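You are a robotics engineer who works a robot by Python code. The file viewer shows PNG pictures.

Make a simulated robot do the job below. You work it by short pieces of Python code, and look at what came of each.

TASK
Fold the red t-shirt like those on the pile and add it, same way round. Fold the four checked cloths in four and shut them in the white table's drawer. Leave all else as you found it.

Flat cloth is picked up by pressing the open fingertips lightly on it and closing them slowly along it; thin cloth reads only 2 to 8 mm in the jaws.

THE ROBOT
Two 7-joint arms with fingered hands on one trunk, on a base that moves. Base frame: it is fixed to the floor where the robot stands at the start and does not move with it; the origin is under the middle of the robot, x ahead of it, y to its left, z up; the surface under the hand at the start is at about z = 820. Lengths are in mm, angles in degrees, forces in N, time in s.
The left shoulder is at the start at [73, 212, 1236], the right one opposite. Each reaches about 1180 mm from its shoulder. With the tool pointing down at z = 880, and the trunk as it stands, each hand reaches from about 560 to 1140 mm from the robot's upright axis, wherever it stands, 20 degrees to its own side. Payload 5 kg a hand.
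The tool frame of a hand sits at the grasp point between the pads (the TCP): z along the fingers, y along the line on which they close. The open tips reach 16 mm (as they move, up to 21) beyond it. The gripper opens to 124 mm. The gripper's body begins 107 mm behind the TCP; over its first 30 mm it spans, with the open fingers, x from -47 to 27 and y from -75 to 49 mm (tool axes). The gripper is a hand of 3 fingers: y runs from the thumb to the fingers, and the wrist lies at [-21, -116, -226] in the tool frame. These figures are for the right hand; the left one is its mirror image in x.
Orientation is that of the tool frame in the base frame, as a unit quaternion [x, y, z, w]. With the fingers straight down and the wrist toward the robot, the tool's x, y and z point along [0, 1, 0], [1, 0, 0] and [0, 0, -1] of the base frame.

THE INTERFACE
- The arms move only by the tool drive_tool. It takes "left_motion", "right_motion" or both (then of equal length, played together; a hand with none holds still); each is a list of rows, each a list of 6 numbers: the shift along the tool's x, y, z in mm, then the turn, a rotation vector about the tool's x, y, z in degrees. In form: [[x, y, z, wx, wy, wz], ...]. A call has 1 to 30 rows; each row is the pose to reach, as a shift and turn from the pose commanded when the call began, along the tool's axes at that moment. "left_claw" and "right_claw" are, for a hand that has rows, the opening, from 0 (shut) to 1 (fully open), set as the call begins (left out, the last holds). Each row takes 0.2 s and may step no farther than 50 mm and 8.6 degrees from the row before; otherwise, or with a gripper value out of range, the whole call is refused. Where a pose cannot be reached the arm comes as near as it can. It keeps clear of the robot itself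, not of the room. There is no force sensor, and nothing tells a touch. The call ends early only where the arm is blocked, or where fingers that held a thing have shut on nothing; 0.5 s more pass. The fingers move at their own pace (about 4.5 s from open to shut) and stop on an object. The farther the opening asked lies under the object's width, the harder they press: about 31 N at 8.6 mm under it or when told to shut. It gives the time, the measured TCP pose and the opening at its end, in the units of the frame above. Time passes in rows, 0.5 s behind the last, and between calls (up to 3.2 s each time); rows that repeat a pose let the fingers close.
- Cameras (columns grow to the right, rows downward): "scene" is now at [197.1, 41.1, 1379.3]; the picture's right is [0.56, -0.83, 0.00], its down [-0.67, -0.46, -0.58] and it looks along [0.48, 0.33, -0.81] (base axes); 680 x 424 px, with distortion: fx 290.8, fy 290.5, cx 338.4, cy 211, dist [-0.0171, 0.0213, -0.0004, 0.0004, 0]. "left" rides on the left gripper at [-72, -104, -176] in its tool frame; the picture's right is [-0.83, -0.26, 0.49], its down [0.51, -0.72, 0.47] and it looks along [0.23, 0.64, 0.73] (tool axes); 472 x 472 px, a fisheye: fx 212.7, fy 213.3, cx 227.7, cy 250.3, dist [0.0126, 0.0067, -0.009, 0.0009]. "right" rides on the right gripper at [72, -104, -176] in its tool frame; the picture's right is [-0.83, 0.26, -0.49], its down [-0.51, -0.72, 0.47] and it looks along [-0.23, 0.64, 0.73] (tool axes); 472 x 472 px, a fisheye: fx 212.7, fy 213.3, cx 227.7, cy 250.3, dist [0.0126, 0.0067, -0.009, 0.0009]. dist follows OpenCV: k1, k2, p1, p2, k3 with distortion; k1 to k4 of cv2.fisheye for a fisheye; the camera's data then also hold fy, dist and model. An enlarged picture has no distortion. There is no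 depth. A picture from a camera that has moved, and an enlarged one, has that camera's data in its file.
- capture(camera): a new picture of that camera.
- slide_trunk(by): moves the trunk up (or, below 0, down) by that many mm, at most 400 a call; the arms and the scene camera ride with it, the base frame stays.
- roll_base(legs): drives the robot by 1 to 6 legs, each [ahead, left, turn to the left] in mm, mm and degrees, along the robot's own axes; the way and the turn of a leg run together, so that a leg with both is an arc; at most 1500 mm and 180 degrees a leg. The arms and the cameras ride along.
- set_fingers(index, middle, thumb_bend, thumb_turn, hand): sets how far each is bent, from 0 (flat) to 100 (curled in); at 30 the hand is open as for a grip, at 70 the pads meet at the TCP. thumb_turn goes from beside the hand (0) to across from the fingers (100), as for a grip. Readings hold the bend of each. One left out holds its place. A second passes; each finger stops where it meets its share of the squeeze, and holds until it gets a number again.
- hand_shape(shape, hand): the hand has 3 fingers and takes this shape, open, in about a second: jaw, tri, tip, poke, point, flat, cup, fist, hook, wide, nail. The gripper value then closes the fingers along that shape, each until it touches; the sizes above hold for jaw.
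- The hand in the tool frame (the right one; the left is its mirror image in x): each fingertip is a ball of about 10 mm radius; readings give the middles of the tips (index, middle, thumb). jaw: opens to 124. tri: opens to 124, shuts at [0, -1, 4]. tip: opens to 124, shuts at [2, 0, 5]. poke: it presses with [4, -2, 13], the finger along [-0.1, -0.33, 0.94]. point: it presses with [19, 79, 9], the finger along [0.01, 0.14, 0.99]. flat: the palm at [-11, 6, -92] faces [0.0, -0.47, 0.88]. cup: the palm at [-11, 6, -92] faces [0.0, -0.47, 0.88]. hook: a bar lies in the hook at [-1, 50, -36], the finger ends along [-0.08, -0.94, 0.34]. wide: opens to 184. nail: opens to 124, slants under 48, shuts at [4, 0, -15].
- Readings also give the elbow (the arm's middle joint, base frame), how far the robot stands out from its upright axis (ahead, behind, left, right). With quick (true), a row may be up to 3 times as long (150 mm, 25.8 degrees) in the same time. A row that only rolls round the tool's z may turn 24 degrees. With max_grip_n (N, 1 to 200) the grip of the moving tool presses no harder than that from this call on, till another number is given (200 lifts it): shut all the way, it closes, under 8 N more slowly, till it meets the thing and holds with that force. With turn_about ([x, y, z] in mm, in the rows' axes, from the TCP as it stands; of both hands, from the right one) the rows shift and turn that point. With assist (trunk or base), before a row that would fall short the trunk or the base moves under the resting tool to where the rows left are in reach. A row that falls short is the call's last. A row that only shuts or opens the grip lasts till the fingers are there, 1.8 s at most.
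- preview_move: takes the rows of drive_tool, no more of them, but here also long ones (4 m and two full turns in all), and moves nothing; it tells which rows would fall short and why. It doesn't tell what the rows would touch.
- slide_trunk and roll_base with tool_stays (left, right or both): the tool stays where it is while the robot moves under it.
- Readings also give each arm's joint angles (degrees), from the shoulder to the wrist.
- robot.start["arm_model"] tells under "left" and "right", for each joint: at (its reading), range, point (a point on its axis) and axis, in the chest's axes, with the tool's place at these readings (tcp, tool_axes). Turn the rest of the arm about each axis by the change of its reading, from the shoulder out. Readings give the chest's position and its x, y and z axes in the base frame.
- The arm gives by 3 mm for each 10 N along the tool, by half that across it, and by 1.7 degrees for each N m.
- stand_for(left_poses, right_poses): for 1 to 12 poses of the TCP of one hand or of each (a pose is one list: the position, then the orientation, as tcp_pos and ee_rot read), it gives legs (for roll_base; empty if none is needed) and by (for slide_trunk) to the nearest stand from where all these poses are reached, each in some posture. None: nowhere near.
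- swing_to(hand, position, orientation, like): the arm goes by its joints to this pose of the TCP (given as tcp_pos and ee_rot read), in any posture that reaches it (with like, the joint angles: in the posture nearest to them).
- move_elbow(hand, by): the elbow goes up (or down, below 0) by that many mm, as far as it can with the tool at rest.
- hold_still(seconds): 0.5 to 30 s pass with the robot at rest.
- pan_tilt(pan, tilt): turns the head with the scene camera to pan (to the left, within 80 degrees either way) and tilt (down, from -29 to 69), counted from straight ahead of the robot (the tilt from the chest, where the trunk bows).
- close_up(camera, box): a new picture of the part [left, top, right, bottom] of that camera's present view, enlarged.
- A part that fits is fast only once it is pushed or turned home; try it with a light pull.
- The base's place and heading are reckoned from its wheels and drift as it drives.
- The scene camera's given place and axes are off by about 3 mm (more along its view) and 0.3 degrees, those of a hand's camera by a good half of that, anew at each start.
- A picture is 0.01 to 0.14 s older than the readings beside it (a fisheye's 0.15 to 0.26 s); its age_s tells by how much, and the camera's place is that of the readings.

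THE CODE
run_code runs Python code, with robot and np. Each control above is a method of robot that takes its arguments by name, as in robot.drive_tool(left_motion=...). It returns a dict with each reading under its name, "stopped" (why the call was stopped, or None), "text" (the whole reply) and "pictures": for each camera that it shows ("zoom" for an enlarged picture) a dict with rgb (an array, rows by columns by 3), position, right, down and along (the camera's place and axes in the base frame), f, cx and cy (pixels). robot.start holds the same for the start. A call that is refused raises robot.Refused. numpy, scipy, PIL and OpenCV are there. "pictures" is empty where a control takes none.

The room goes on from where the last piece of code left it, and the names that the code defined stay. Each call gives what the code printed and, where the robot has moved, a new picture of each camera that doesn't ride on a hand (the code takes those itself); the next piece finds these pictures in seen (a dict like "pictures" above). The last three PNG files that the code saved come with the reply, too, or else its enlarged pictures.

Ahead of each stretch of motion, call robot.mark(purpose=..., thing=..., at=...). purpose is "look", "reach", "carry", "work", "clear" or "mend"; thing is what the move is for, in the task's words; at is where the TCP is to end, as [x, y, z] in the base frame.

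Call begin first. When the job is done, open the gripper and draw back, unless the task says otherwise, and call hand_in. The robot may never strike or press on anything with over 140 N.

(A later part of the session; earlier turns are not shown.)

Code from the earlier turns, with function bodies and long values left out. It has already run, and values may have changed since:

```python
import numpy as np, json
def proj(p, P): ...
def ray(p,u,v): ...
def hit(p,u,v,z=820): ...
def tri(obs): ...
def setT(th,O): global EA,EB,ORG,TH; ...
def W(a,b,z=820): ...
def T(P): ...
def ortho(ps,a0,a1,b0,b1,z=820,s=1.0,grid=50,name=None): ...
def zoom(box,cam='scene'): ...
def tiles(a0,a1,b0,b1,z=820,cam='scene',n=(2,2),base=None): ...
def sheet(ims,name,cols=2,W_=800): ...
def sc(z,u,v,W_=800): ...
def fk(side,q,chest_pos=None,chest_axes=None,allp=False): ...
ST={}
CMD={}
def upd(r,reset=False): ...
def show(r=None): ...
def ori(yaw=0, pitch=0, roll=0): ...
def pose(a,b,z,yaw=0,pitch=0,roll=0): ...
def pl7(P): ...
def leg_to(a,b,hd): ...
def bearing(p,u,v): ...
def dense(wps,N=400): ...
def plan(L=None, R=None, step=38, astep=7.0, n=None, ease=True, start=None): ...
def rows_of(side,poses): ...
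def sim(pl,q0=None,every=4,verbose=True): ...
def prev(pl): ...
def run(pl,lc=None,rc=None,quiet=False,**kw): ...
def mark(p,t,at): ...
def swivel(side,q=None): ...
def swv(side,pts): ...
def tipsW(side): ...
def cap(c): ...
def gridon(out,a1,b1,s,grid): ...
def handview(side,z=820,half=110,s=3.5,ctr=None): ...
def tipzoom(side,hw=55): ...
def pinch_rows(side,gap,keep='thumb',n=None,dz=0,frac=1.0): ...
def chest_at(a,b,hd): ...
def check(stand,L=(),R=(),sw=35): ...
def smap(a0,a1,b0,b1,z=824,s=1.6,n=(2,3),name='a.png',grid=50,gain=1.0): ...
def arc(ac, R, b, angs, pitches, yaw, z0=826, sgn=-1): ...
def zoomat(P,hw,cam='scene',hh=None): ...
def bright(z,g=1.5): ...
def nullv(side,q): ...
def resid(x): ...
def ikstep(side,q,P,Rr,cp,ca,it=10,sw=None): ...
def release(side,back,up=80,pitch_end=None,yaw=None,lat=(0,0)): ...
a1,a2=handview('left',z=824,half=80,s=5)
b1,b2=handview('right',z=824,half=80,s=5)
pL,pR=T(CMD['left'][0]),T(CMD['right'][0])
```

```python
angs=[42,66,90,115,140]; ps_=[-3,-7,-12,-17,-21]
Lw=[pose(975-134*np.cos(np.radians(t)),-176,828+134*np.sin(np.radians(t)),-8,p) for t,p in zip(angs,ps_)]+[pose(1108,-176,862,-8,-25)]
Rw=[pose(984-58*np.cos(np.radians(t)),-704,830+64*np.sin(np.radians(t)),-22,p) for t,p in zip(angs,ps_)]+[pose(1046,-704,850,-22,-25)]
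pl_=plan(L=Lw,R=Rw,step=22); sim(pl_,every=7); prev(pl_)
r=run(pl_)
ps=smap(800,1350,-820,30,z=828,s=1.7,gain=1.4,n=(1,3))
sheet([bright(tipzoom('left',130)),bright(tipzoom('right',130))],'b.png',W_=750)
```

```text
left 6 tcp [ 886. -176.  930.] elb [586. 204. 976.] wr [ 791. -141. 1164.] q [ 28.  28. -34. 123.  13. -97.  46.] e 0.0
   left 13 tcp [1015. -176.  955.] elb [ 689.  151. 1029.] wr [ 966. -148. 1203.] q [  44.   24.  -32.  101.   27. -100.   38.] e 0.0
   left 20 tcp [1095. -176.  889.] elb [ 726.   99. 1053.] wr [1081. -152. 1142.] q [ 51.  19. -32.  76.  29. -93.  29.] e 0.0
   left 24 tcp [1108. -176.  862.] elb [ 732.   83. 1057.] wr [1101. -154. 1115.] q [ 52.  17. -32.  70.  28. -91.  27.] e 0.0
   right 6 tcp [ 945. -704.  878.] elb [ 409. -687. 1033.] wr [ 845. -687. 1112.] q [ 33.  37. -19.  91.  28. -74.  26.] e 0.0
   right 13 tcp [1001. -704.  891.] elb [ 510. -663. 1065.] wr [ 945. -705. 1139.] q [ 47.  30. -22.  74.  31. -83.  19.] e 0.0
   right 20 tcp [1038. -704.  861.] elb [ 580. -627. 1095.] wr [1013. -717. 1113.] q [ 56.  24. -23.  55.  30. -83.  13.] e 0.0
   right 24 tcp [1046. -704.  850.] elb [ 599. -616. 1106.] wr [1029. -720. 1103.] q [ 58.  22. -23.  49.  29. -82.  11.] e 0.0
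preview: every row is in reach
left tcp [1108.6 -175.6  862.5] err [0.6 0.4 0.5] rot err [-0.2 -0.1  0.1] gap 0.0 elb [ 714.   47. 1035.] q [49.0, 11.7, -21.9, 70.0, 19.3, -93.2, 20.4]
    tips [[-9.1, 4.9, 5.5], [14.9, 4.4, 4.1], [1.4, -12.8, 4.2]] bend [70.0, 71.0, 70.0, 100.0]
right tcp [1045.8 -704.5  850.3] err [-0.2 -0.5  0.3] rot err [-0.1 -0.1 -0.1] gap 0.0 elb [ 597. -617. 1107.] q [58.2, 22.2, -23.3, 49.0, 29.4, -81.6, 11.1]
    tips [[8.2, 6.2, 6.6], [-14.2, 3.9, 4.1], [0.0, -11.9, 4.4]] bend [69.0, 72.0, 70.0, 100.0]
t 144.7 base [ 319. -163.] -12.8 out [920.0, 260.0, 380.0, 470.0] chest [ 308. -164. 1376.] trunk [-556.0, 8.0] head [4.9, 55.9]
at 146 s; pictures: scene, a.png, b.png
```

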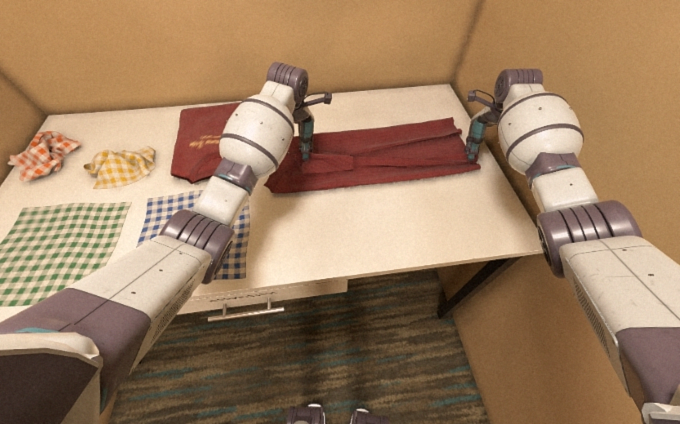

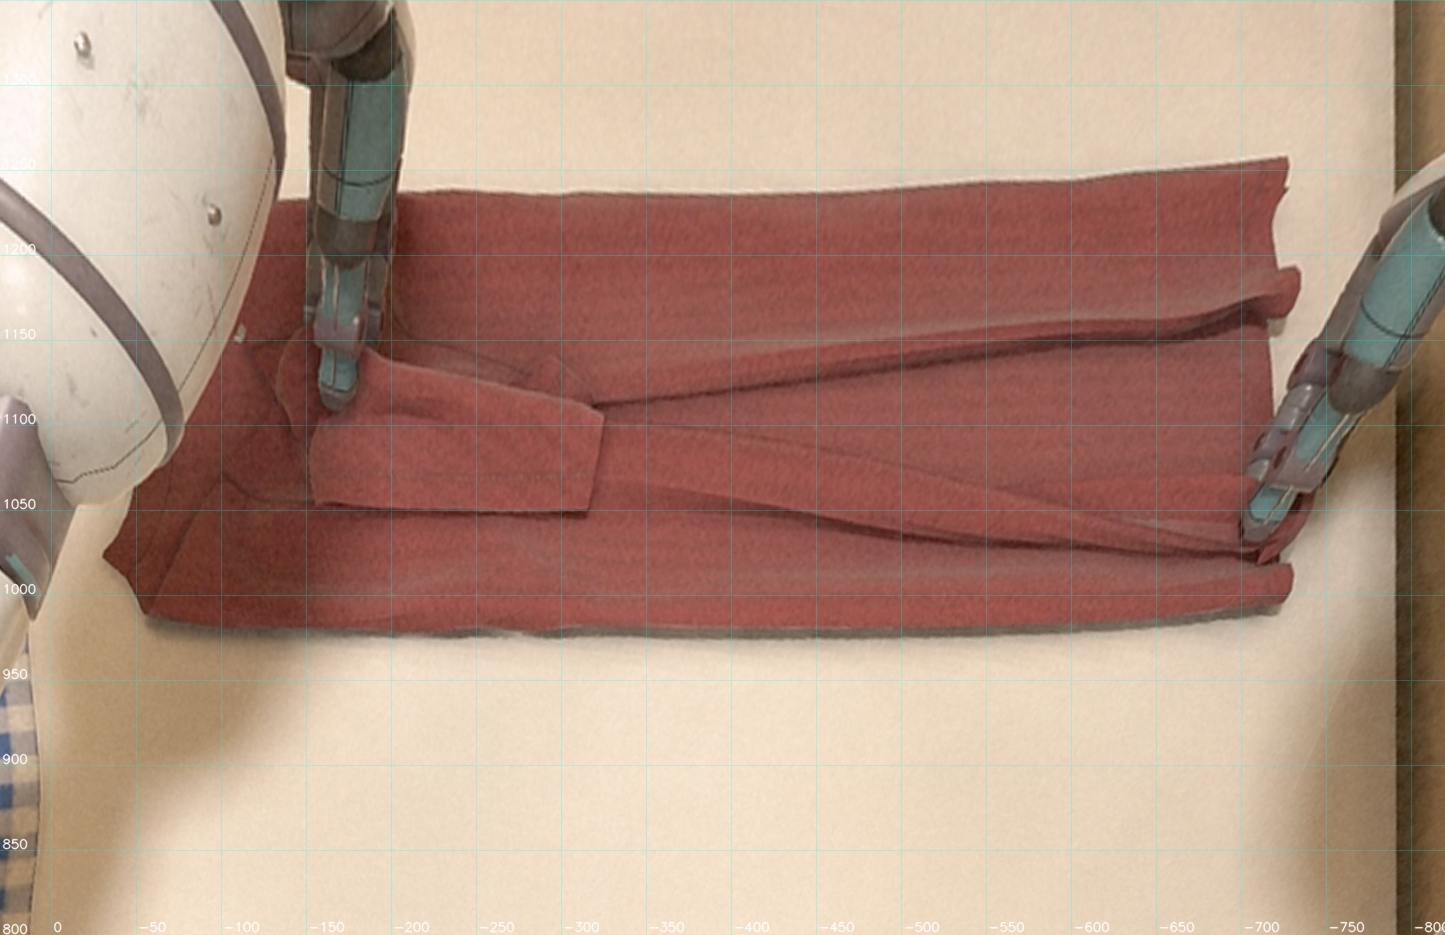

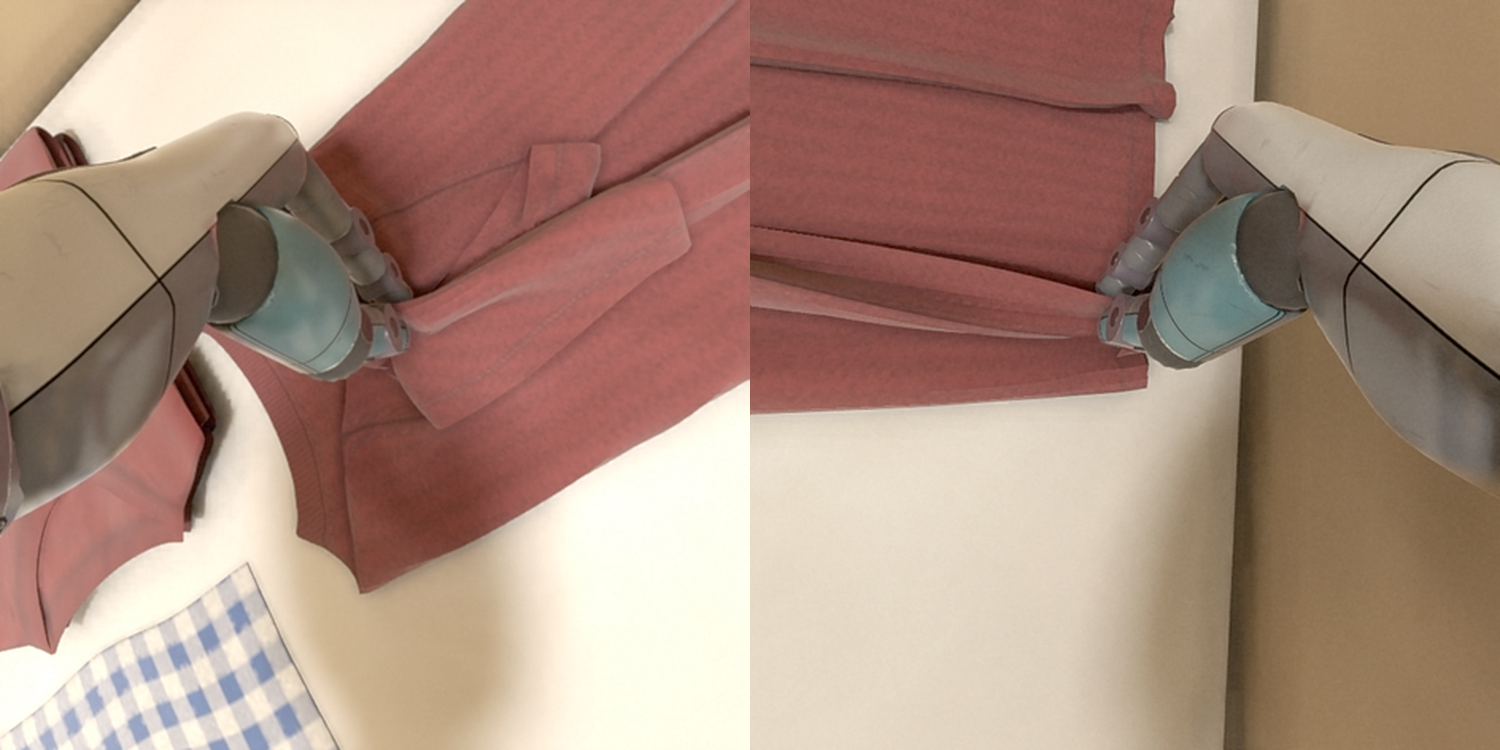

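```python
show()
mark('clear','red t-shirt',pose(1120,-150,950))
Lr=release('left',20,90,lat=(0,20)); Rr_=release('right',18,90,lat=(-15,20))
pl_={'left':Lr,'right':Rr_}; sim(pl_,every=20); prev(pl_)
r=run(pl_,lc=0.28,rc=0.28)
ps=smap(880,1350,-820,30,z=828,s=1.8,gain=1.4,n=(1,4))
sheet([bright(tipzoom('left',130)),bright(tipzoom('right',130))],'b.png',W_=750)
```

```text
left tcp [1108.6 -175.6  862.5] err [0.6 0.4 0.5] rot err [-0.2 -0.1  0.1] gap 0.0 elb [ 714.   47. 1035.] q [49.0, 11.7, -21.9, 70.0, 19.3, -93.2, 20.4]
    tips [[-9.1, 4.9, 5.5], [14.9, 4.4, 4.1], [1.4, -12.8, 4.2]] bend [70.0, 71.0, 70.0, 100.0]
right tcp [1045.8 -704.5  850.3] err [-0.2 -0.5  0.3] rot err [-0.1 -0.1 -0.1] gap 0.0 elb [ 597. -617. 1107.] q [58.2, 22.2, -23.3, 49.0, 29.4, -81.6, 11.1]
    tips [[8.2, 6.2, 6.6], [-14.2, 3.9, 4.1], [0.0, -11.9, 4.4]] bend [69.0, 72.0, 70.0, 100.0]
t 144.7 base [ 319. -163.] -12.8 out [920.0, 260.0, 380.0, 470.0] chest [ 308. -164. 1376.] trunk [-556.0, 8.0] head [4.9, 55.9]
   left 9 tcp [1128. -159.  952.] elb [ 757.   88. 1089.] wr [1121. -136. 1205.] q [ 57.  18. -29.  72.  30. -98.  25.] e 0.0
   right 9 tcp [1048. -691.  940.] elb [ 601. -627. 1121.] wr [1031. -707. 1193.] q [ 60.  23. -22.  58.  29. -92.  14.] e 0.0
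preview: every row is in reach
left tcp [1127.3 -158.5  951.9] err [-0.5  0.3 -0.1] rot err [-0.1  0.   0.2] gap 33.8 elb [ 744.   56. 1069.] q [54.3, 13.4, -21.0, 72.3, 21.8, -100.6, 19.8]
    tips [[-7.8, 27.3, 4.7], [16.0, 26.4, 5.3], [-0.6, -27.4, 3.9]] bend [59.0, 59.0, 59.0, 100.0]
right tcp [1046.6 -691.2  939.6] err [-1.1 -0.4 -0.4] rot err [-0.2 -0.1 -0.1] gap 37.2 elb [ 598. -633. 1123.] q [60.1, 24.1, -23.6, 58.2, 30.9, -91.2, 14.5]
    tips [[7.7, 26.8, 4.3], [-15.6, 27.1, 3.9], [-0.1, -28.2, 3.5]] bend [59.0, 59.0, 58.0, 100.0]
t 148.5 base [ 319. -163.] -12.8 out [920.0, 260.0, 390.0, 480.0] chest [ 307. -164. 1376.] trunk [-556.0, 8.0] head [4.9, 55.9]
at 148 s; pictures: scene, a.png, b.png
```

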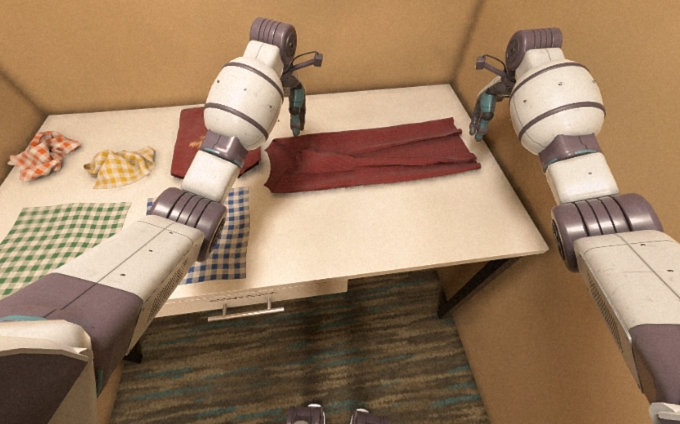

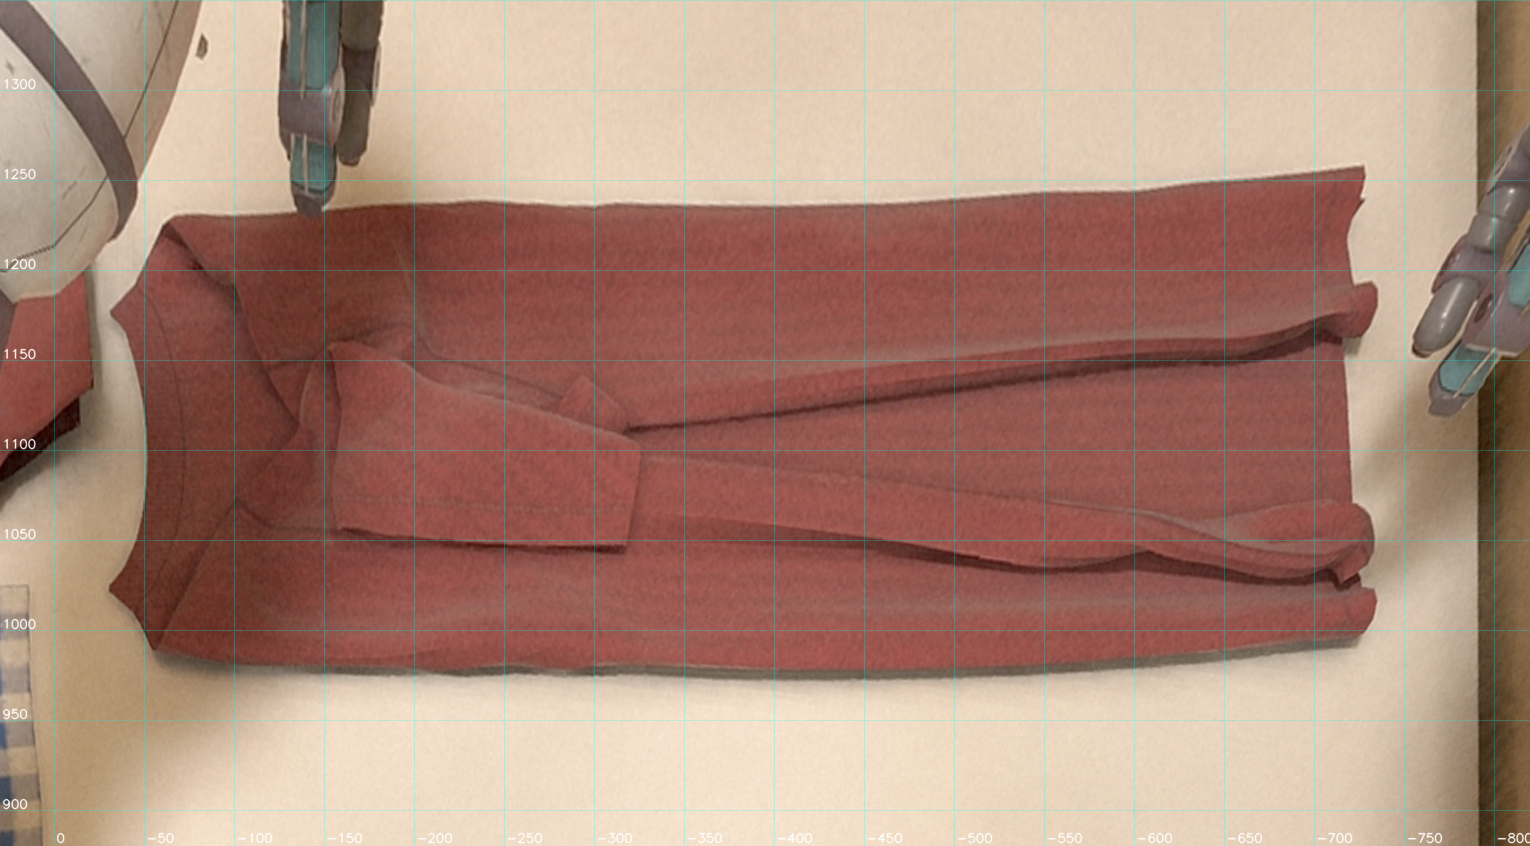

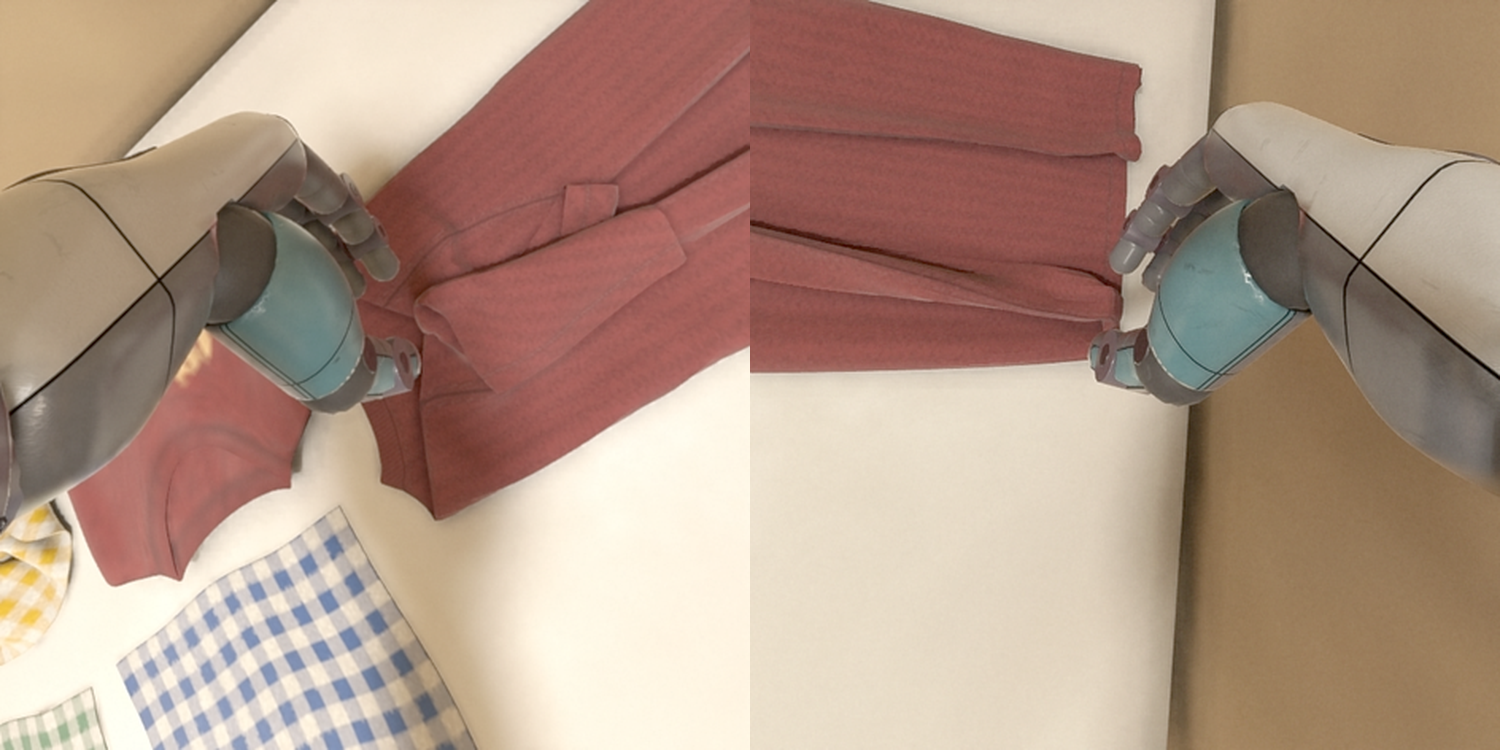

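```python
def segdist(p1,p2,q1,q2):
    t=np.linspace(0,1,15)[:,None]; A=p1+(p2-p1)*t; B=q1+(q2-q1)*t
    return np.linalg.norm(A[:,None]-B[None],axis=2).min()
def capsules(side,q,cp,ca):
    tcp,Rt,pts,axs=fk(side,q,cp,ca,True); sx=1 if side=='right' else -1
    return [(pts[1],pts[3],70),(pts[3],pts[5],68),(pts[5],tcp+Rt@[-8*sx,0,-70],52),(tcp+Rt@[0,0,-70],tcp,38),(pts[6],tcp+Rt@[72*sx,-104,-176],20)]
def simb(pl,stand=None,every=5,q0=None):
    cp,ca=chest_at(*stand) if stand else (ST['chest position'],ST['chest axes'])
    q={k:(q0 or {}).get(k,ST[k+'_joint angles']) for k in('left','right')}; n=len(next(iter(pl.values()))); worst=1e9; emax=0; wr=1e9; wl=-1e9
    for i in range(n):
        txt=''
        for k in pl:
            q[k],e,pts=ikstep(k,q[k],*pl[k][i],cp,ca,it=(30 if i==0 else 9)); emax=max(emax,e)
            txt+=f' {k[0]} tcp{T(pl[k][i][0]).round().astype(int)} elb{T(pts[3]).round().astype(int)} q{q[k].round().astype(int)} e{e:.0f}'
        cl,cr=capsules('left',q['left'],cp,ca),capsules('right',q['right'],cp,ca)
        d=min(segdist(a[0],a[1],b[0],b[1])-a[2]-b[2] for a in cl for b in cr); worst=min(worst,d)
        wr=min(wr,min(T(p)[1]-c[2] for c in cr+cl for p in c[:2])); wl=max(wl,max(T(p)[1]+c[2] for c in cr+cl for p in c[:2]))
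        if every and (i%every==0 or i==n-1): print(i,txt,'d',round(d))
    print('arms apart',round(worst),'max ik err',round(emax,1),'b range',round(wr),round(wl)); return q
C0=np.array([1110,-376.]); ROT=-91.7
def strip_pose(s):
    ca_=1110-108*s**1.5; cb=np.interp(s,[0,0.12,0.4,1],[-376,-394,-392,-335]); return np.array([ca_,cb]),np.radians(ROT*s)
def strip_pt(p,s):
    c,t=strip_pose(s); d=np.array(p,float)-C0; return c+np.array([[np.cos(t),-np.sin(t)],[np.sin(t),np.cos(t)]])@d
ss=np.linspace(0,1,31); ss=ss-0.6*np.sin(2*np.pi*ss)/(2*np.pi)
def turn_rows(pL,pR,yL,yR,zL,zR,fR=0.9):
    return {'left':[pose(*strip_pt(pL,s),zL,yL+ROT*s,1) for s in ss],'right':[pose(*strip_pt(pR,s),zR,yR+ROT*s*fR,1) for s in ss]}
for p in [(1022,-31),(988,-55),(1228,-65),(1257,-727),(990,-730)]:
    Q=np.array([strip_pt(p,s) for s in ss]); print(p,Q.min(0).round(),Q.max(0).round(),Q[-1].round())
tr=turn_rows((1107,-135),(1112,-625),10,-10,841,837)
for st in [(400,-200,-10),(380,-180,-15)]:
    print(st); simb(tr,st,every=6)
```

```text
(1022, -31) [1022. -257.] [1350.  -31.] [1349. -257.]
(988, -55) [ 988. -223.] [1326.  -50.] [1326. -223.]
(1228, -65) [1228. -462.] [1382.  -65.] [1309. -462.]
(1257, -727) [ 647. -774.] [1257. -472.] [ 647. -472.]
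(990, -730) [ 650. -730.] [ 990. -205.] [ 652. -205.]
(400, -200, -10)
0  l tcp[1107 -135  841] elb[655 143 965] q[ 29  23 -29 102   1 -83  50] e0 r tcp[1112 -625  837] elb[ 553 -686 1023] q[ 37  32 -28  85  25 -63  23] e0 d 271
6  l tcp[1145 -155  841] elb[687 141 982] q[ 34  24 -31  96   8 -76  42] e0 r tcp[1065 -638  837] elb[ 511 -689 1005] q[ 31  33 -24  93  18 -68  33] e0 d 273
12  l tcp[1212 -185  841] elb[ 747  132 1023] q[ 43  24 -35  82  26 -63  18] e0 r tcp[ 960 -606  837] elb[ 433 -646  958] q[ 18  29 -18 110   1 -84  51] e0 d 276
18  l tcp[1260 -245  841] elb[ 811   73 1071] q[ 54  18 -39  61  52 -57 -22] e0 r tcp[ 838 -493  837] elb[ 380 -558  915] q[   9   19  -25  123  -21 -108   74] e0 d 280
24  l tcp[1257 -308  841] elb[ 840    0 1102] q[ 60  10 -37  46  63 -63 -51] e0 r tcp[ 773 -383  837] elb[ 364 -434  894] q[   5    5  -33  123  -41 -115   86] e46 d 143
30  l tcp[1243 -339  841] elb[ 847  -34 1114] q[ 62   6 -36  41  65 -67 -62] e0 r tcp[ 753 -330  837] elb[ 339 -322  903] q[  -1   -8  -32  120  -56 -115   87] e37 d 69
arms apart 69 max ik err 53.8 b range -759 213
(380, -180, -15)
0  l tcp[1107 -135  841] elb[660 149 966] q[ 28  24 -25 101   1 -83  51] e0 r tcp[1112 -625  837] elb[ 549 -649 1032] q[ 43  26 -31  77  27 -61  18] e0 d 271
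6  l tcp[1145 -155  841] elb[692 148 984] q[ 33  25 -28  95   8 -76  43] e0 r tcp[1065 -638  837] elb[ 506 -656 1013] q[ 38  28 -28  86  20 -66  29] e0 d 273
12  l tcp[1212 -185  841] elb[ 751  138 1026] q[ 42  26 -32  81  26 -62  20] e0 r tcp[ 960 -606  837] elb[ 427 -627  967] q[ 25  27 -23 104   3 -81  49] e0 d 276
18  l tcp[1260 -245  841] elb[ 814   77 1075] q[ 54  21 -36  60  52 -56 -22] e0 r tcp[ 838 -493  837] elb[ 371 -536  918] q[  14   18  -28  118  -19 -105   72] e0 d 281
24  l tcp[1257 -308  841] elb[ 841    1 1107] q[ 61  13 -34  44  63 -62 -52] e0 r tcp[ 773 -383  837] elb[ 358 -422  895] q[   9    5  -35  120  -38 -115   85] e38 d 148
30  l tcp[1243 -339  841] elb[ 848  -35 1122] q[ 63   9 -33  38  64 -66 -63] e0 r tcp[ 753 -330  837] elb[ 343 -328  897] q[   4   -5  -35  117  -51 -115   87] e48 d 72
arms apart 72 max ik err 54.6 b range -726 220
at 148 s; pictures: none, as the robot has not moved
```

```python
tr={'left':[pose(*strip_pt((1107,-138),s),841,15+ROT*s,1) for s in ss],'right':[pose(*strip_pt((1116,-570),s),837.5,5-40*s,14) for s in ss]}
st=(390,-180,-12)
simb(tr,st,every=6)
fold={'left':[pose(1300,-250,838,-12,2),pose(1200,-250,1060,-12,10),pose(1000,-250,1130,-12,18)],'right':[pose(1300,-430,838,12,2),pose(1200,-430,1060,12,10),pose(1000,-430,1130,12,18)]}
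simb(fold,st,every=1)
fold2={'left':[pose(1000,-250,1130,-12,18),pose(780,-250,1030,-12,35),pose(670,-250,860,-12,50)],'right':[pose(1000,-430,1130,12,18),pose(780,-430,1030,12,35),pose(670,-430,860,12,50)]}
simb(fold2,(90,-180,-12),every=1);
```

```text
0  l tcp[1107 -138  841] elb[660 133 960] q[ 29  21 -28 100  -3 -86  54] e0 r tcp[1116 -570  838] elb[ 515 -683 1027] q[ 37  34 -34  86  33 -43  12] e0 d 243
6  l tcp[1145 -157  841] elb[690 132 978] q[ 34  22 -30  94   4 -79  46] e0 r tcp[1078 -584  838] elb[ 477 -692 1019] q[ 31  36 -31  92  27 -45  19] e0 d 258
12  l tcp[1210 -188  841] elb[ 746  128 1018] q[ 43  23 -34  81  21 -65  25] e0 r tcp[ 992 -561  838] elb[ 400 -680  991] q[ 19  37 -26 107  11 -54  35] e0 d 283
18  l tcp[1258 -247  841] elb[ 807   79 1068] q[ 54  19 -38  62  47 -56 -14] e0 r tcp[ 887 -469  838] elb[ 334 -627  955] q[  8  31 -30 122 -12 -71  52] e0 d 283
24  l tcp[1254 -308  841] elb[ 834   13 1097] q[ 60  11 -37  48  60 -60 -44] e0 r tcp[ 828 -379  838] elb[ 330 -575  930] q[  7  25 -42 127 -28 -86  64] e0 d 206
30  l tcp[1240 -339  841] elb[ 840  -18 1109] q[ 62   8 -36  43  63 -64 -55] e0 r tcp[ 808 -335  838] elb[ 337 -541  917] q[  7  21 -48 127 -35 -93  67] e0 d 152
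arms apart 152 max ik err 0.0 b range -763 204
0  l tcp[1300 -250  838] elb[ 801   21 1056] q[ 53  11 -33  59  14 -58  24] e0 r tcp[1300 -430  838] elb[ 744 -494 1113] q[ 62   5 -33  39  35 -49 -10] e0 d 45
1  l tcp[1200 -250 1060] elb[ 791   89 1051] q[ 50  19 -32  98  13 -83  32] e0 r tcp[1200 -430 1060] elb[ 669 -622 1094] q[ 57  22 -35  87  36 -69  11] e0 d 54
2  l tcp[1000 -250 1130] elb[729 109 999] q[  40   20  -33  131    2 -101   39] e0 r tcp[1000 -430 1130] elb[ 535 -713 1065] q[ 42  37 -28 125  36 -76  25] e0 d 63
arms apart 45 max ik err 0.0 b range -783 179
0  l tcp[1000 -250 1130] elb[ 533   62 1098] q[ 58  17 -29  86  12 -73  28] e0 r tcp[1000 -430 1130] elb[ 429 -588 1146] q[ 66  16 -35  73  37 -60   6] e0 d 63
1  l tcp[ 780 -250 1030] elb[341 147 954] q[ 27  22 -33 120 -16 -66  44] e0 r tcp[ 780 -430 1030] elb[ 186 -683 1015] q[ 32  35 -31 113  19 -42  25] e0 d 77
2  l tcp[ 670 -250  860] elb[169 179 920] q[  4  22 -39 112 -67 -43  81] e0 r tcp[ 670 -430  860] elb[  -1 -589  939] q[  2  27 -20 107   8  -5  14] e0 d 83
arms apart 63 max ik err 0.0 b range -753 249
at 148 s; pictures: none, as the robot has not moved
```

```python
mark('reach','red t-shirt',pose(1105,-150,841))
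r=upd(robot.roll_base(legs=[leg_to(390,-180,-12)]),True)
pl_=plan(L=[pose(1125,-152,905,8,-5),pose(1105,-150,872,15,1)],R=[pose(1116,-610,905,-5,2),pose(1116,-572,868,5,14)],step=22)
simb(pl_,every=0)
r=run(pl_,lc=1.0,rc=0.03)
a1,a2=handview('left',z=830,half=120,s=3.3); b1,b2=handview('right',z=826,half=120,s=3.3); sheet([bright(a1),bright(b1)],'b.png')
```

```text
arms apart 233 max ik err 0.0 b range -776 202
left tcp [1105.8 -150.6  871.7] err [ 0.8 -0.6 -0.3] rot err [-0.   0.   0.2] gap 117.4 elb [655.  97. 950.] q [29.0, 16.1, -23.6, 101.9, -6.0, -89.4, 48.8]
    tips [[-9.4, 70.7, 3.8], [16.1, 70.2, 5.2], [-0.6, -71.8, 1.4]] bend [30.0, 30.0, 33.0, 97.0]
right tcp [1117.  -571.9  866.9] err [ 1.   0.1 -1.1] rot err [-0.2 -0.1  0. ] gap 4.6 elb [ 514. -644.  998.] q [33.3, 28.1, -22.6, 88.4, 32.0, -50.4, 3.0]
    tips [[8.4, 12.0, 5.2], [-16.9, 12.5, 5.0], [0.7, -13.5, 2.4]] bend [69.0, 68.0, 69.0, 100.0]
t 152.8 base [ 385. -184.] -11.9 out [850.0, 260.0, 410.0, 520.0] chest [ 379. -180. 1376.] trunk [-556.0, 7.0] head [4.9, 55.9]
at 153 s; pictures: scene, b.png
```

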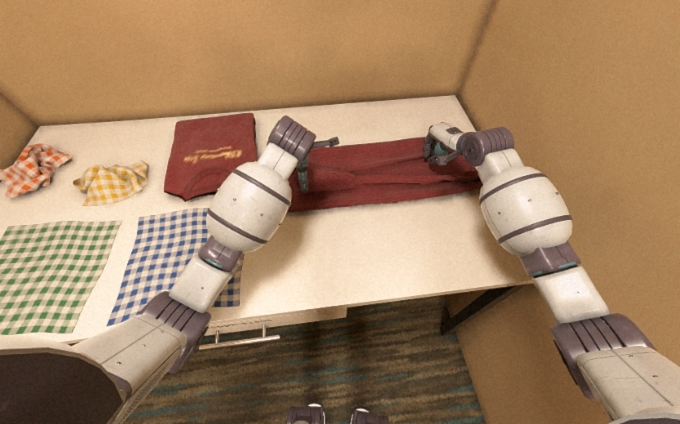

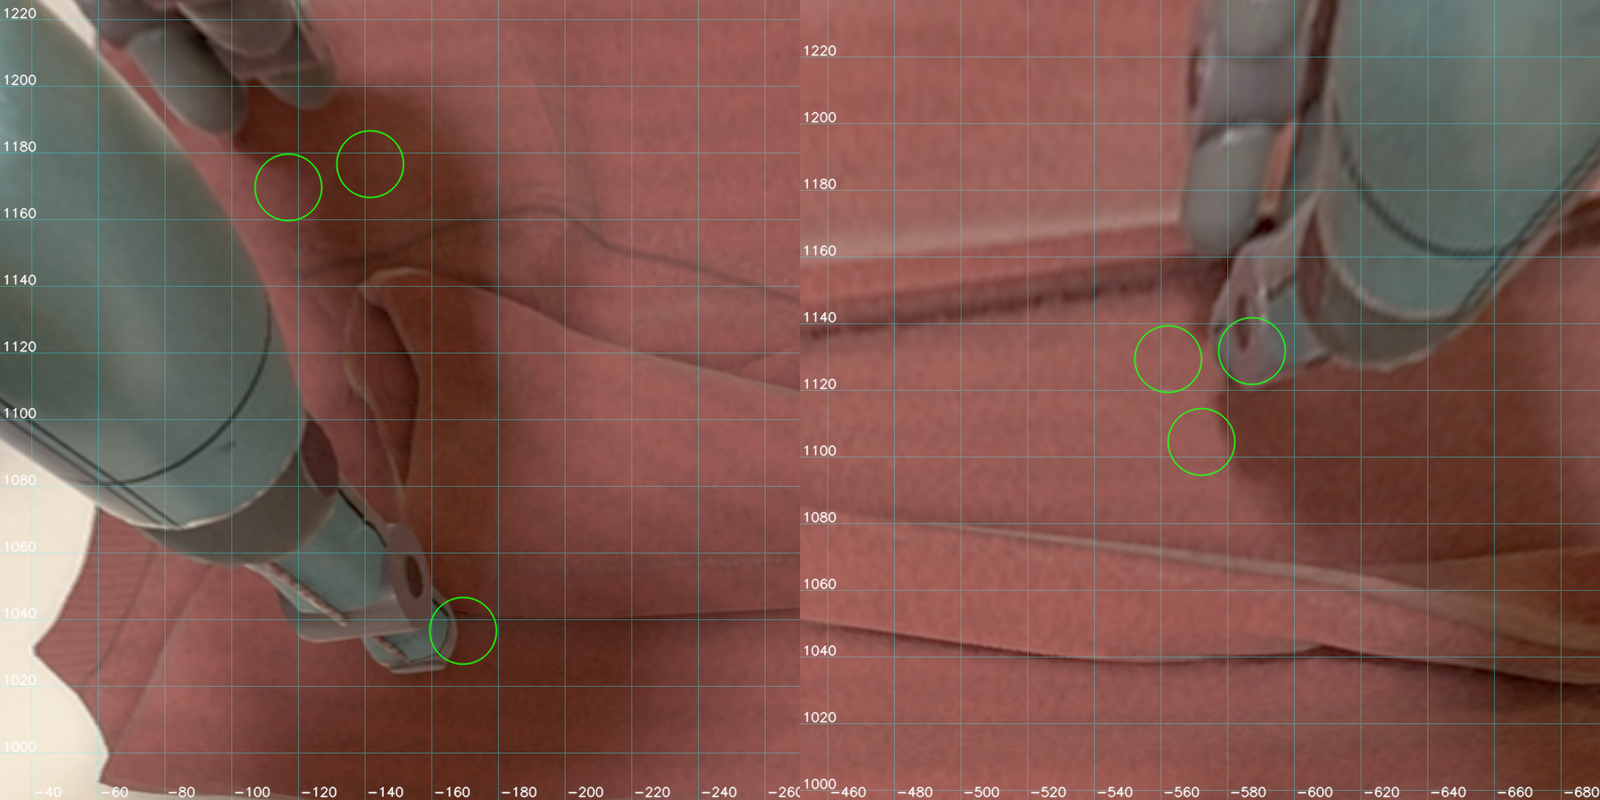

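```python
r=run(plan(L=[pose(1102,-150,839.5,15,1)],R=[pose(1116,-572,838,5,14)],n=4))
```

```text
left tcp [1101.6 -149.9  839.3] err [-0.4  0.1 -0.2] rot err [0.  0.1 0.3] gap 117.8 elb [644. 102. 945.] q [27.4, 16.3, -24.5, 99.6, -6.7, -85.9, 50.3]
    tips [[-9.4, 70.7, 3.8], [15.9, 71.7, 5.2], [-0.6, -71.8, 1.4]] bend [30.0, 30.0, 33.0, 97.0]
right tcp [1116.3 -572.1  842. ] err [ 0.3 -0.1  4. ] rot err [-0.2 -0.  -0. ] gap 4.6 elb [ 512. -638.  993.] q [32.6, 27.5, -23.0, 86.0, 32.0, -47.7, 2.1]
    tips [[8.4, 12.0, 5.2], [-16.9, 12.5, 5.0], [0.0, -9.8, 2.0]] bend [69.0, 68.0, 68.0, 100.0]
t 156.3 base [ 385. -184.] -11.9 out [850.0, 260.0, 420.0, 510.0] chest [ 377. -180. 1376.] trunk [-556.0, 7.0] head [4.9, 55.9]
at 156 s; pictures: scene
```

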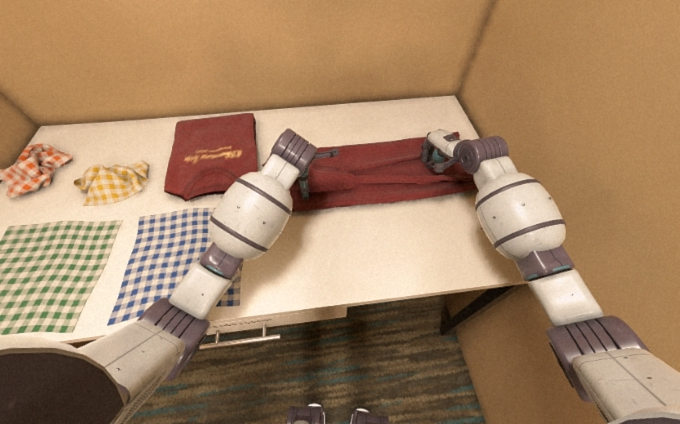

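```python
mark('work','red t-shirt',pose(1240,-339,837))
tr={'left':[pose(*strip_pt((1102,-150),s),836,15+ROT*s,1) for s in ss],'right':[pose(*strip_pt((1116,-572),s),839.5,5-40*s,14) for s in ss]}
r=run({k:v[:13] for k,v in tr.items()})
ps=smap(650,1450,-820,60,z=828,s=1.3,gain=1.4,n=(2,2))
```

```text
left tcp [1199.3 -195.9  837.9] err [-0.3 -0.3  1.9] rot err [-0.1 -0.  -0.2] gap 113.2 elb [730. 107. 998.] q [39.7, 19.3, -28.9, 82.7, 17.0, -66.5, 22.0]
    tips [[-9.4, 70.7, 3.8], [15.9, 71.7, 5.2], [-0.2, -70.5, 1.9]] bend [30.0, 30.0, 38.0, 97.0]
right tcp [ 992.6 -563.   843.9] err [ 1.7 -0.4  4.4] rot err [-0.1  0.1 -0.1] gap 2.7 elb [ 393. -609.  947.] q [15.1, 26.4, -14.3, 107.3, 12.2, -56.7, 20.3]
    tips [[8.4, 12.0, 5.2], [-16.9, 12.5, 5.0], [-1.3, -12.7, 4.0]] bend [69.0, 68.0, 70.0, 100.0]
t 159.5 base [ 385. -184.] -11.9 out [890.0, 260.0, 440.0, 500.0] chest [ 378. -180. 1376.] trunk [-556.0, 7.0] head [4.9, 55.9]
at 160 s; pictures: scene, a.png
```

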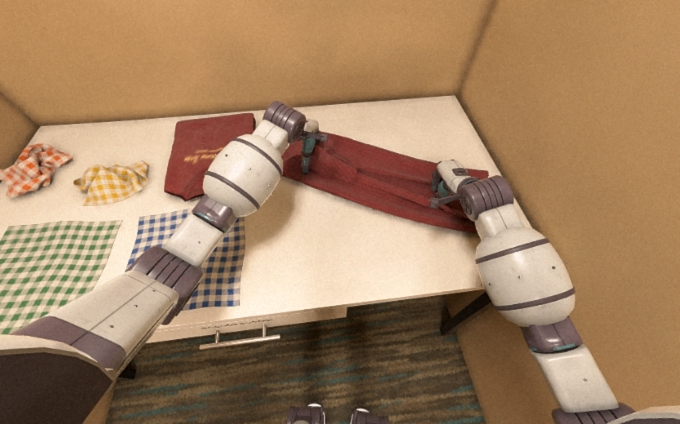

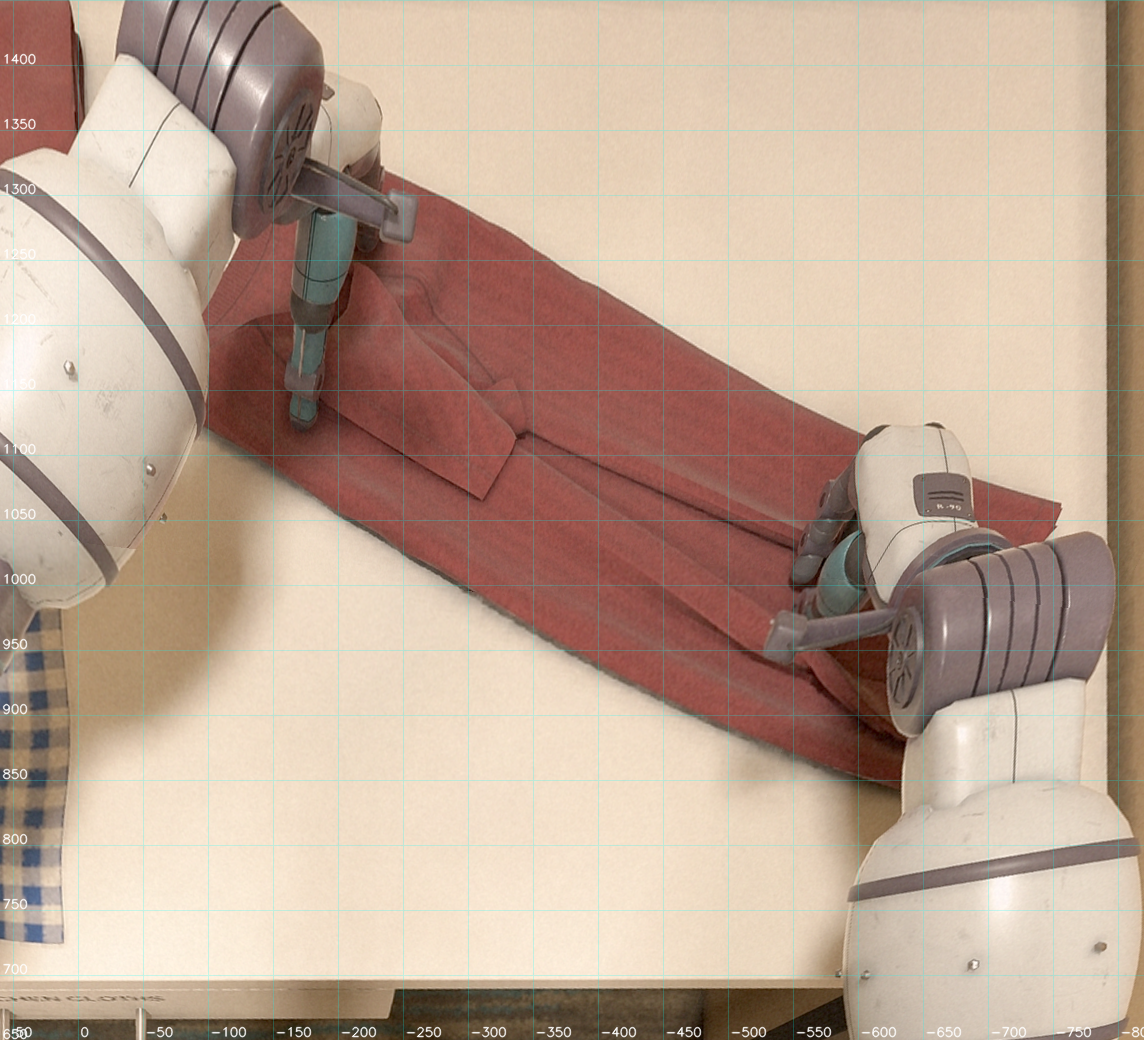

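```python
b1,b2=handview('right',z=828,half=200,s=2); sheet([bright(b1),bright(tipzoom('right',100))],'b.png')
for yend,p in [(-86,14),(-70,14),(-60,14),(-70,25)]:
    print(yend,p); simb({'left':[tr['left'][i] for i in(18,24,30)],'right':[pose(*strip_pt((1116,-572),ss[i]),840,5+(yend-5)*ss[i],p) for i in(18,24,30)]},every=1)
```

```text
-86 14
0  l tcp[1245 -248  836] elb[ 800   87 1061] q[ 52  19 -39  65  46 -56 -12] e0 r tcp[ 886 -470  840] elb[ 387 -533  916] q[ 12  18 -33 117 -32 -96  70] e0 d 227
1  l tcp[1242 -305  836] elb[ 827   28 1088] q[ 58  13 -39  52  60 -60 -42] e0 r tcp[ 826 -380  840] elb[ 400 -436  898] q[  12    7  -40  114  -48 -115   82] e11 d 119
2  l tcp[1228 -334  836] elb[ 834   -1 1098] q[ 60  10 -38  47  64 -63 -53] e0 r tcp[ 806 -335  840] elb[ 393 -353  896] q[   9   -3  -38  110  -59 -115   85] e36 d 52
arms apart 52 max ik err 36.3 b range -603 157
-70 14
0  l tcp[1245 -248  836] elb[ 800   87 1061] q[ 52  19 -39  65  46 -56 -12] e0 r tcp[ 886 -470  840] elb[ 366 -561  925] q[ 11  22 -32 120 -27 -89  65] e0 d 247
1  l tcp[1242 -305  836] elb[ 827   28 1088] q[ 58  13 -39  52  60 -60 -42] e0 r tcp[ 826 -380  840] elb[ 379 -483  903] q[  11   13  -43  119  -43 -109   77] e0 d 151
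2  l tcp[1228 -334  836] elb[ 834   -1 1098] q[ 60  10 -38  47  64 -63 -53] e0 r tcp[ 806 -335  840] elb[ 386 -432  896] q[  10    7  -46  116  -49 -115   82] e8 d 81
arms apart 81 max ik err 8.0 b range -631 157
-60 14
0  l tcp[1245 -248  836] elb[ 800   87 1061] q[ 52  19 -39  65  46 -56 -12] e0 r tcp[ 886 -470  840] elb[ 355 -580  932] q[ 10  25 -31 121 -23 -84  62] e0 d 262
1  l tcp[1242 -305  836] elb[ 827   28 1088] q[ 58  13 -39  52  60 -60 -42] e0 r tcp[ 826 -380  840] elb[ 362 -507  908] q[   9   16  -43  122  -39 -103   73] e0 d 164
2  l tcp[1228 -334  836] elb[ 834   -1 1098] q[ 60  10 -38  47  64 -63 -53] e0 r tcp[ 806 -335  840] elb[ 375 -467  900] q[  10   12  -48  120  -45 -111   78] e0 d 103
arms apart 103 max ik err 0.0 b range -650 157
-70 25
0  l tcp[1245 -248  836] elb[ 800   87 1061] q[ 52  19 -39  65  46 -56 -12] e0 r tcp[ 886 -470  840] elb[ 342 -553  921] q[  8  22 -35 118 -41 -83  70] e0 d 250
1  l tcp[1242 -305  836] elb[ 827   28 1088] q[ 58  13 -39  52  60 -60 -42] e0 r tcp[ 826 -380  840] elb[ 370 -478  901] q[  10   13  -47  116  -55 -107   79] e0 d 142
2  l tcp[1228 -334  836] elb[ 834   -1 1098] q[ 60  10 -38  47  64 -63 -53] e0 r tcp[ 806 -335  840] elb[ 384 -429  896] q[  10    7  -50  112  -61 -115   83] e4 d 78
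arms apart 78 max ik err 3.6 b range -623 157
at 162 s; pictures: b.png
```

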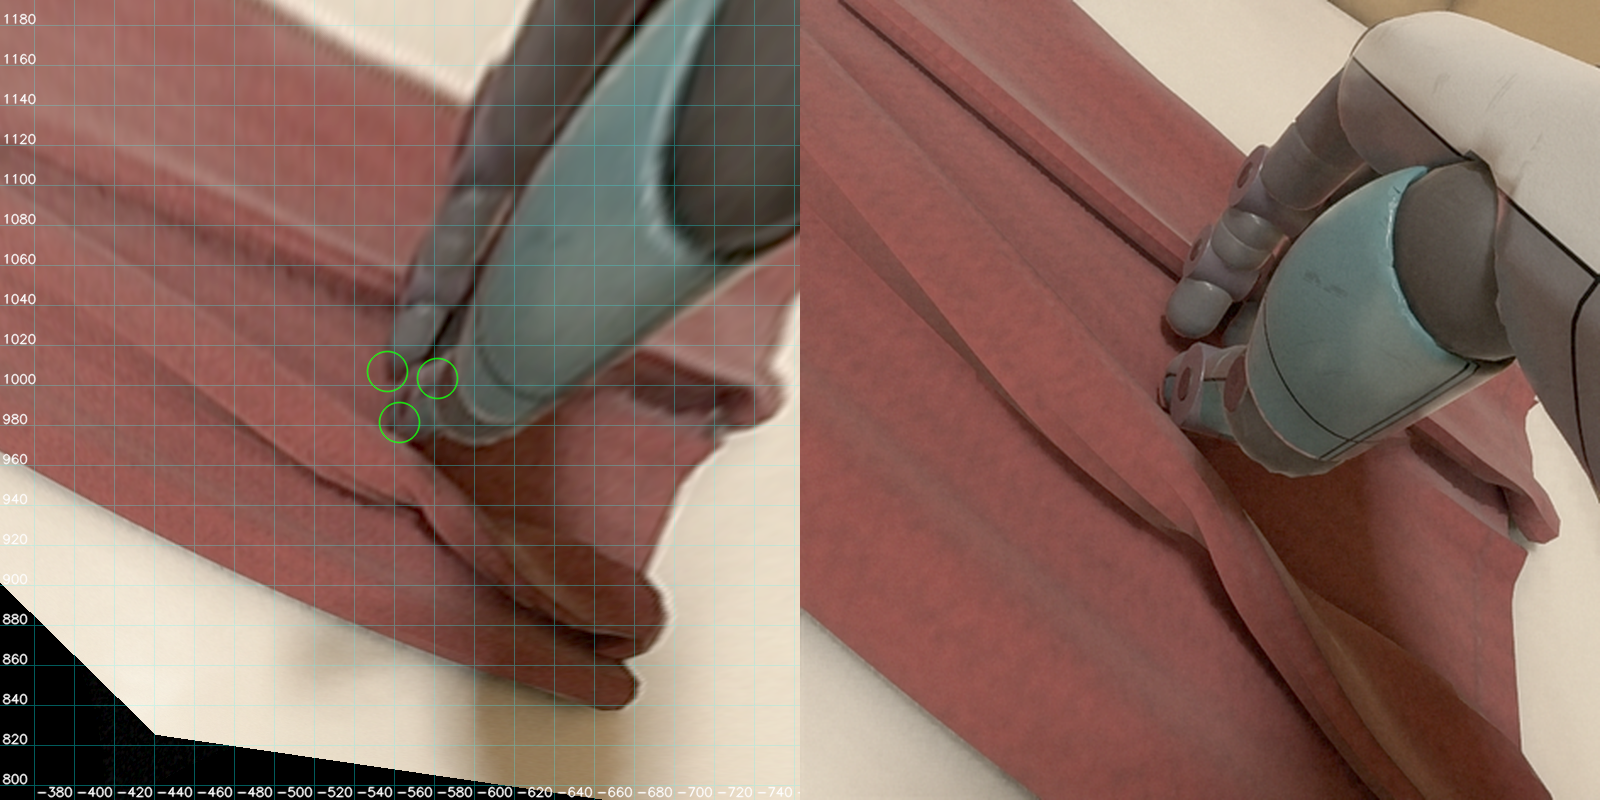

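```python
s13=ss[12]
rest={'left':tr['left'][13:],'right':[pose(*strip_pt((1116,-572),s),841,np.interp(s,[s13,0.55,1],[5-40*s13,-35,-55]),14) for s in ss[13:]]}
simb(rest,every=0); prev(rest)
r=run(rest)
ps=smap(600,1450,-700,60,z=828,s=1.3,gain=1.4,n=(2,2))
```

```text
arms apart 114 max ik err 0.0 b range -729 193
preview: every row is in reach
left tcp [1228.9 -333.6  837.7] err [0.7 0.1 1.7] rot err [ 0.1 -0.1 -0.1] gap 112.5 elb [ 833.   -4. 1096.] q [59.6, 9.3, -36.6, 47.0, 62.5, -64.1, -52.9]
    tips [[-9.4, 70.7, 3.8], [15.9, 71.7, 5.2], [0.3, -67.7, 2.4]] bend [30.0, 30.0, 38.0, 97.0]
right tcp [ 806.3 -335.4  843. ] err [ 0.4 -0.3  2. ] rot err [-0.3 -0.1  0.1] gap 4.9 elb [ 328. -418.  894.] q [3.0, 6.6, -40.9, 121.4, -50.8, -100.3, 68.8]
    tips [[8.4, 12.0, 5.2], [-16.9, 12.5, 5.0], [-0.5, -12.4, 2.7]] bend [69.0, 68.0, 68.0, 100.0]
t 168.4 base [ 385. -184.] -11.9 out [920.0, 260.0, 360.0, 330.0] chest [ 378. -180. 1376.] trunk [-556.0, 7.0] head [4.9, 55.9]
at 169 s; pictures: scene, a.png
```

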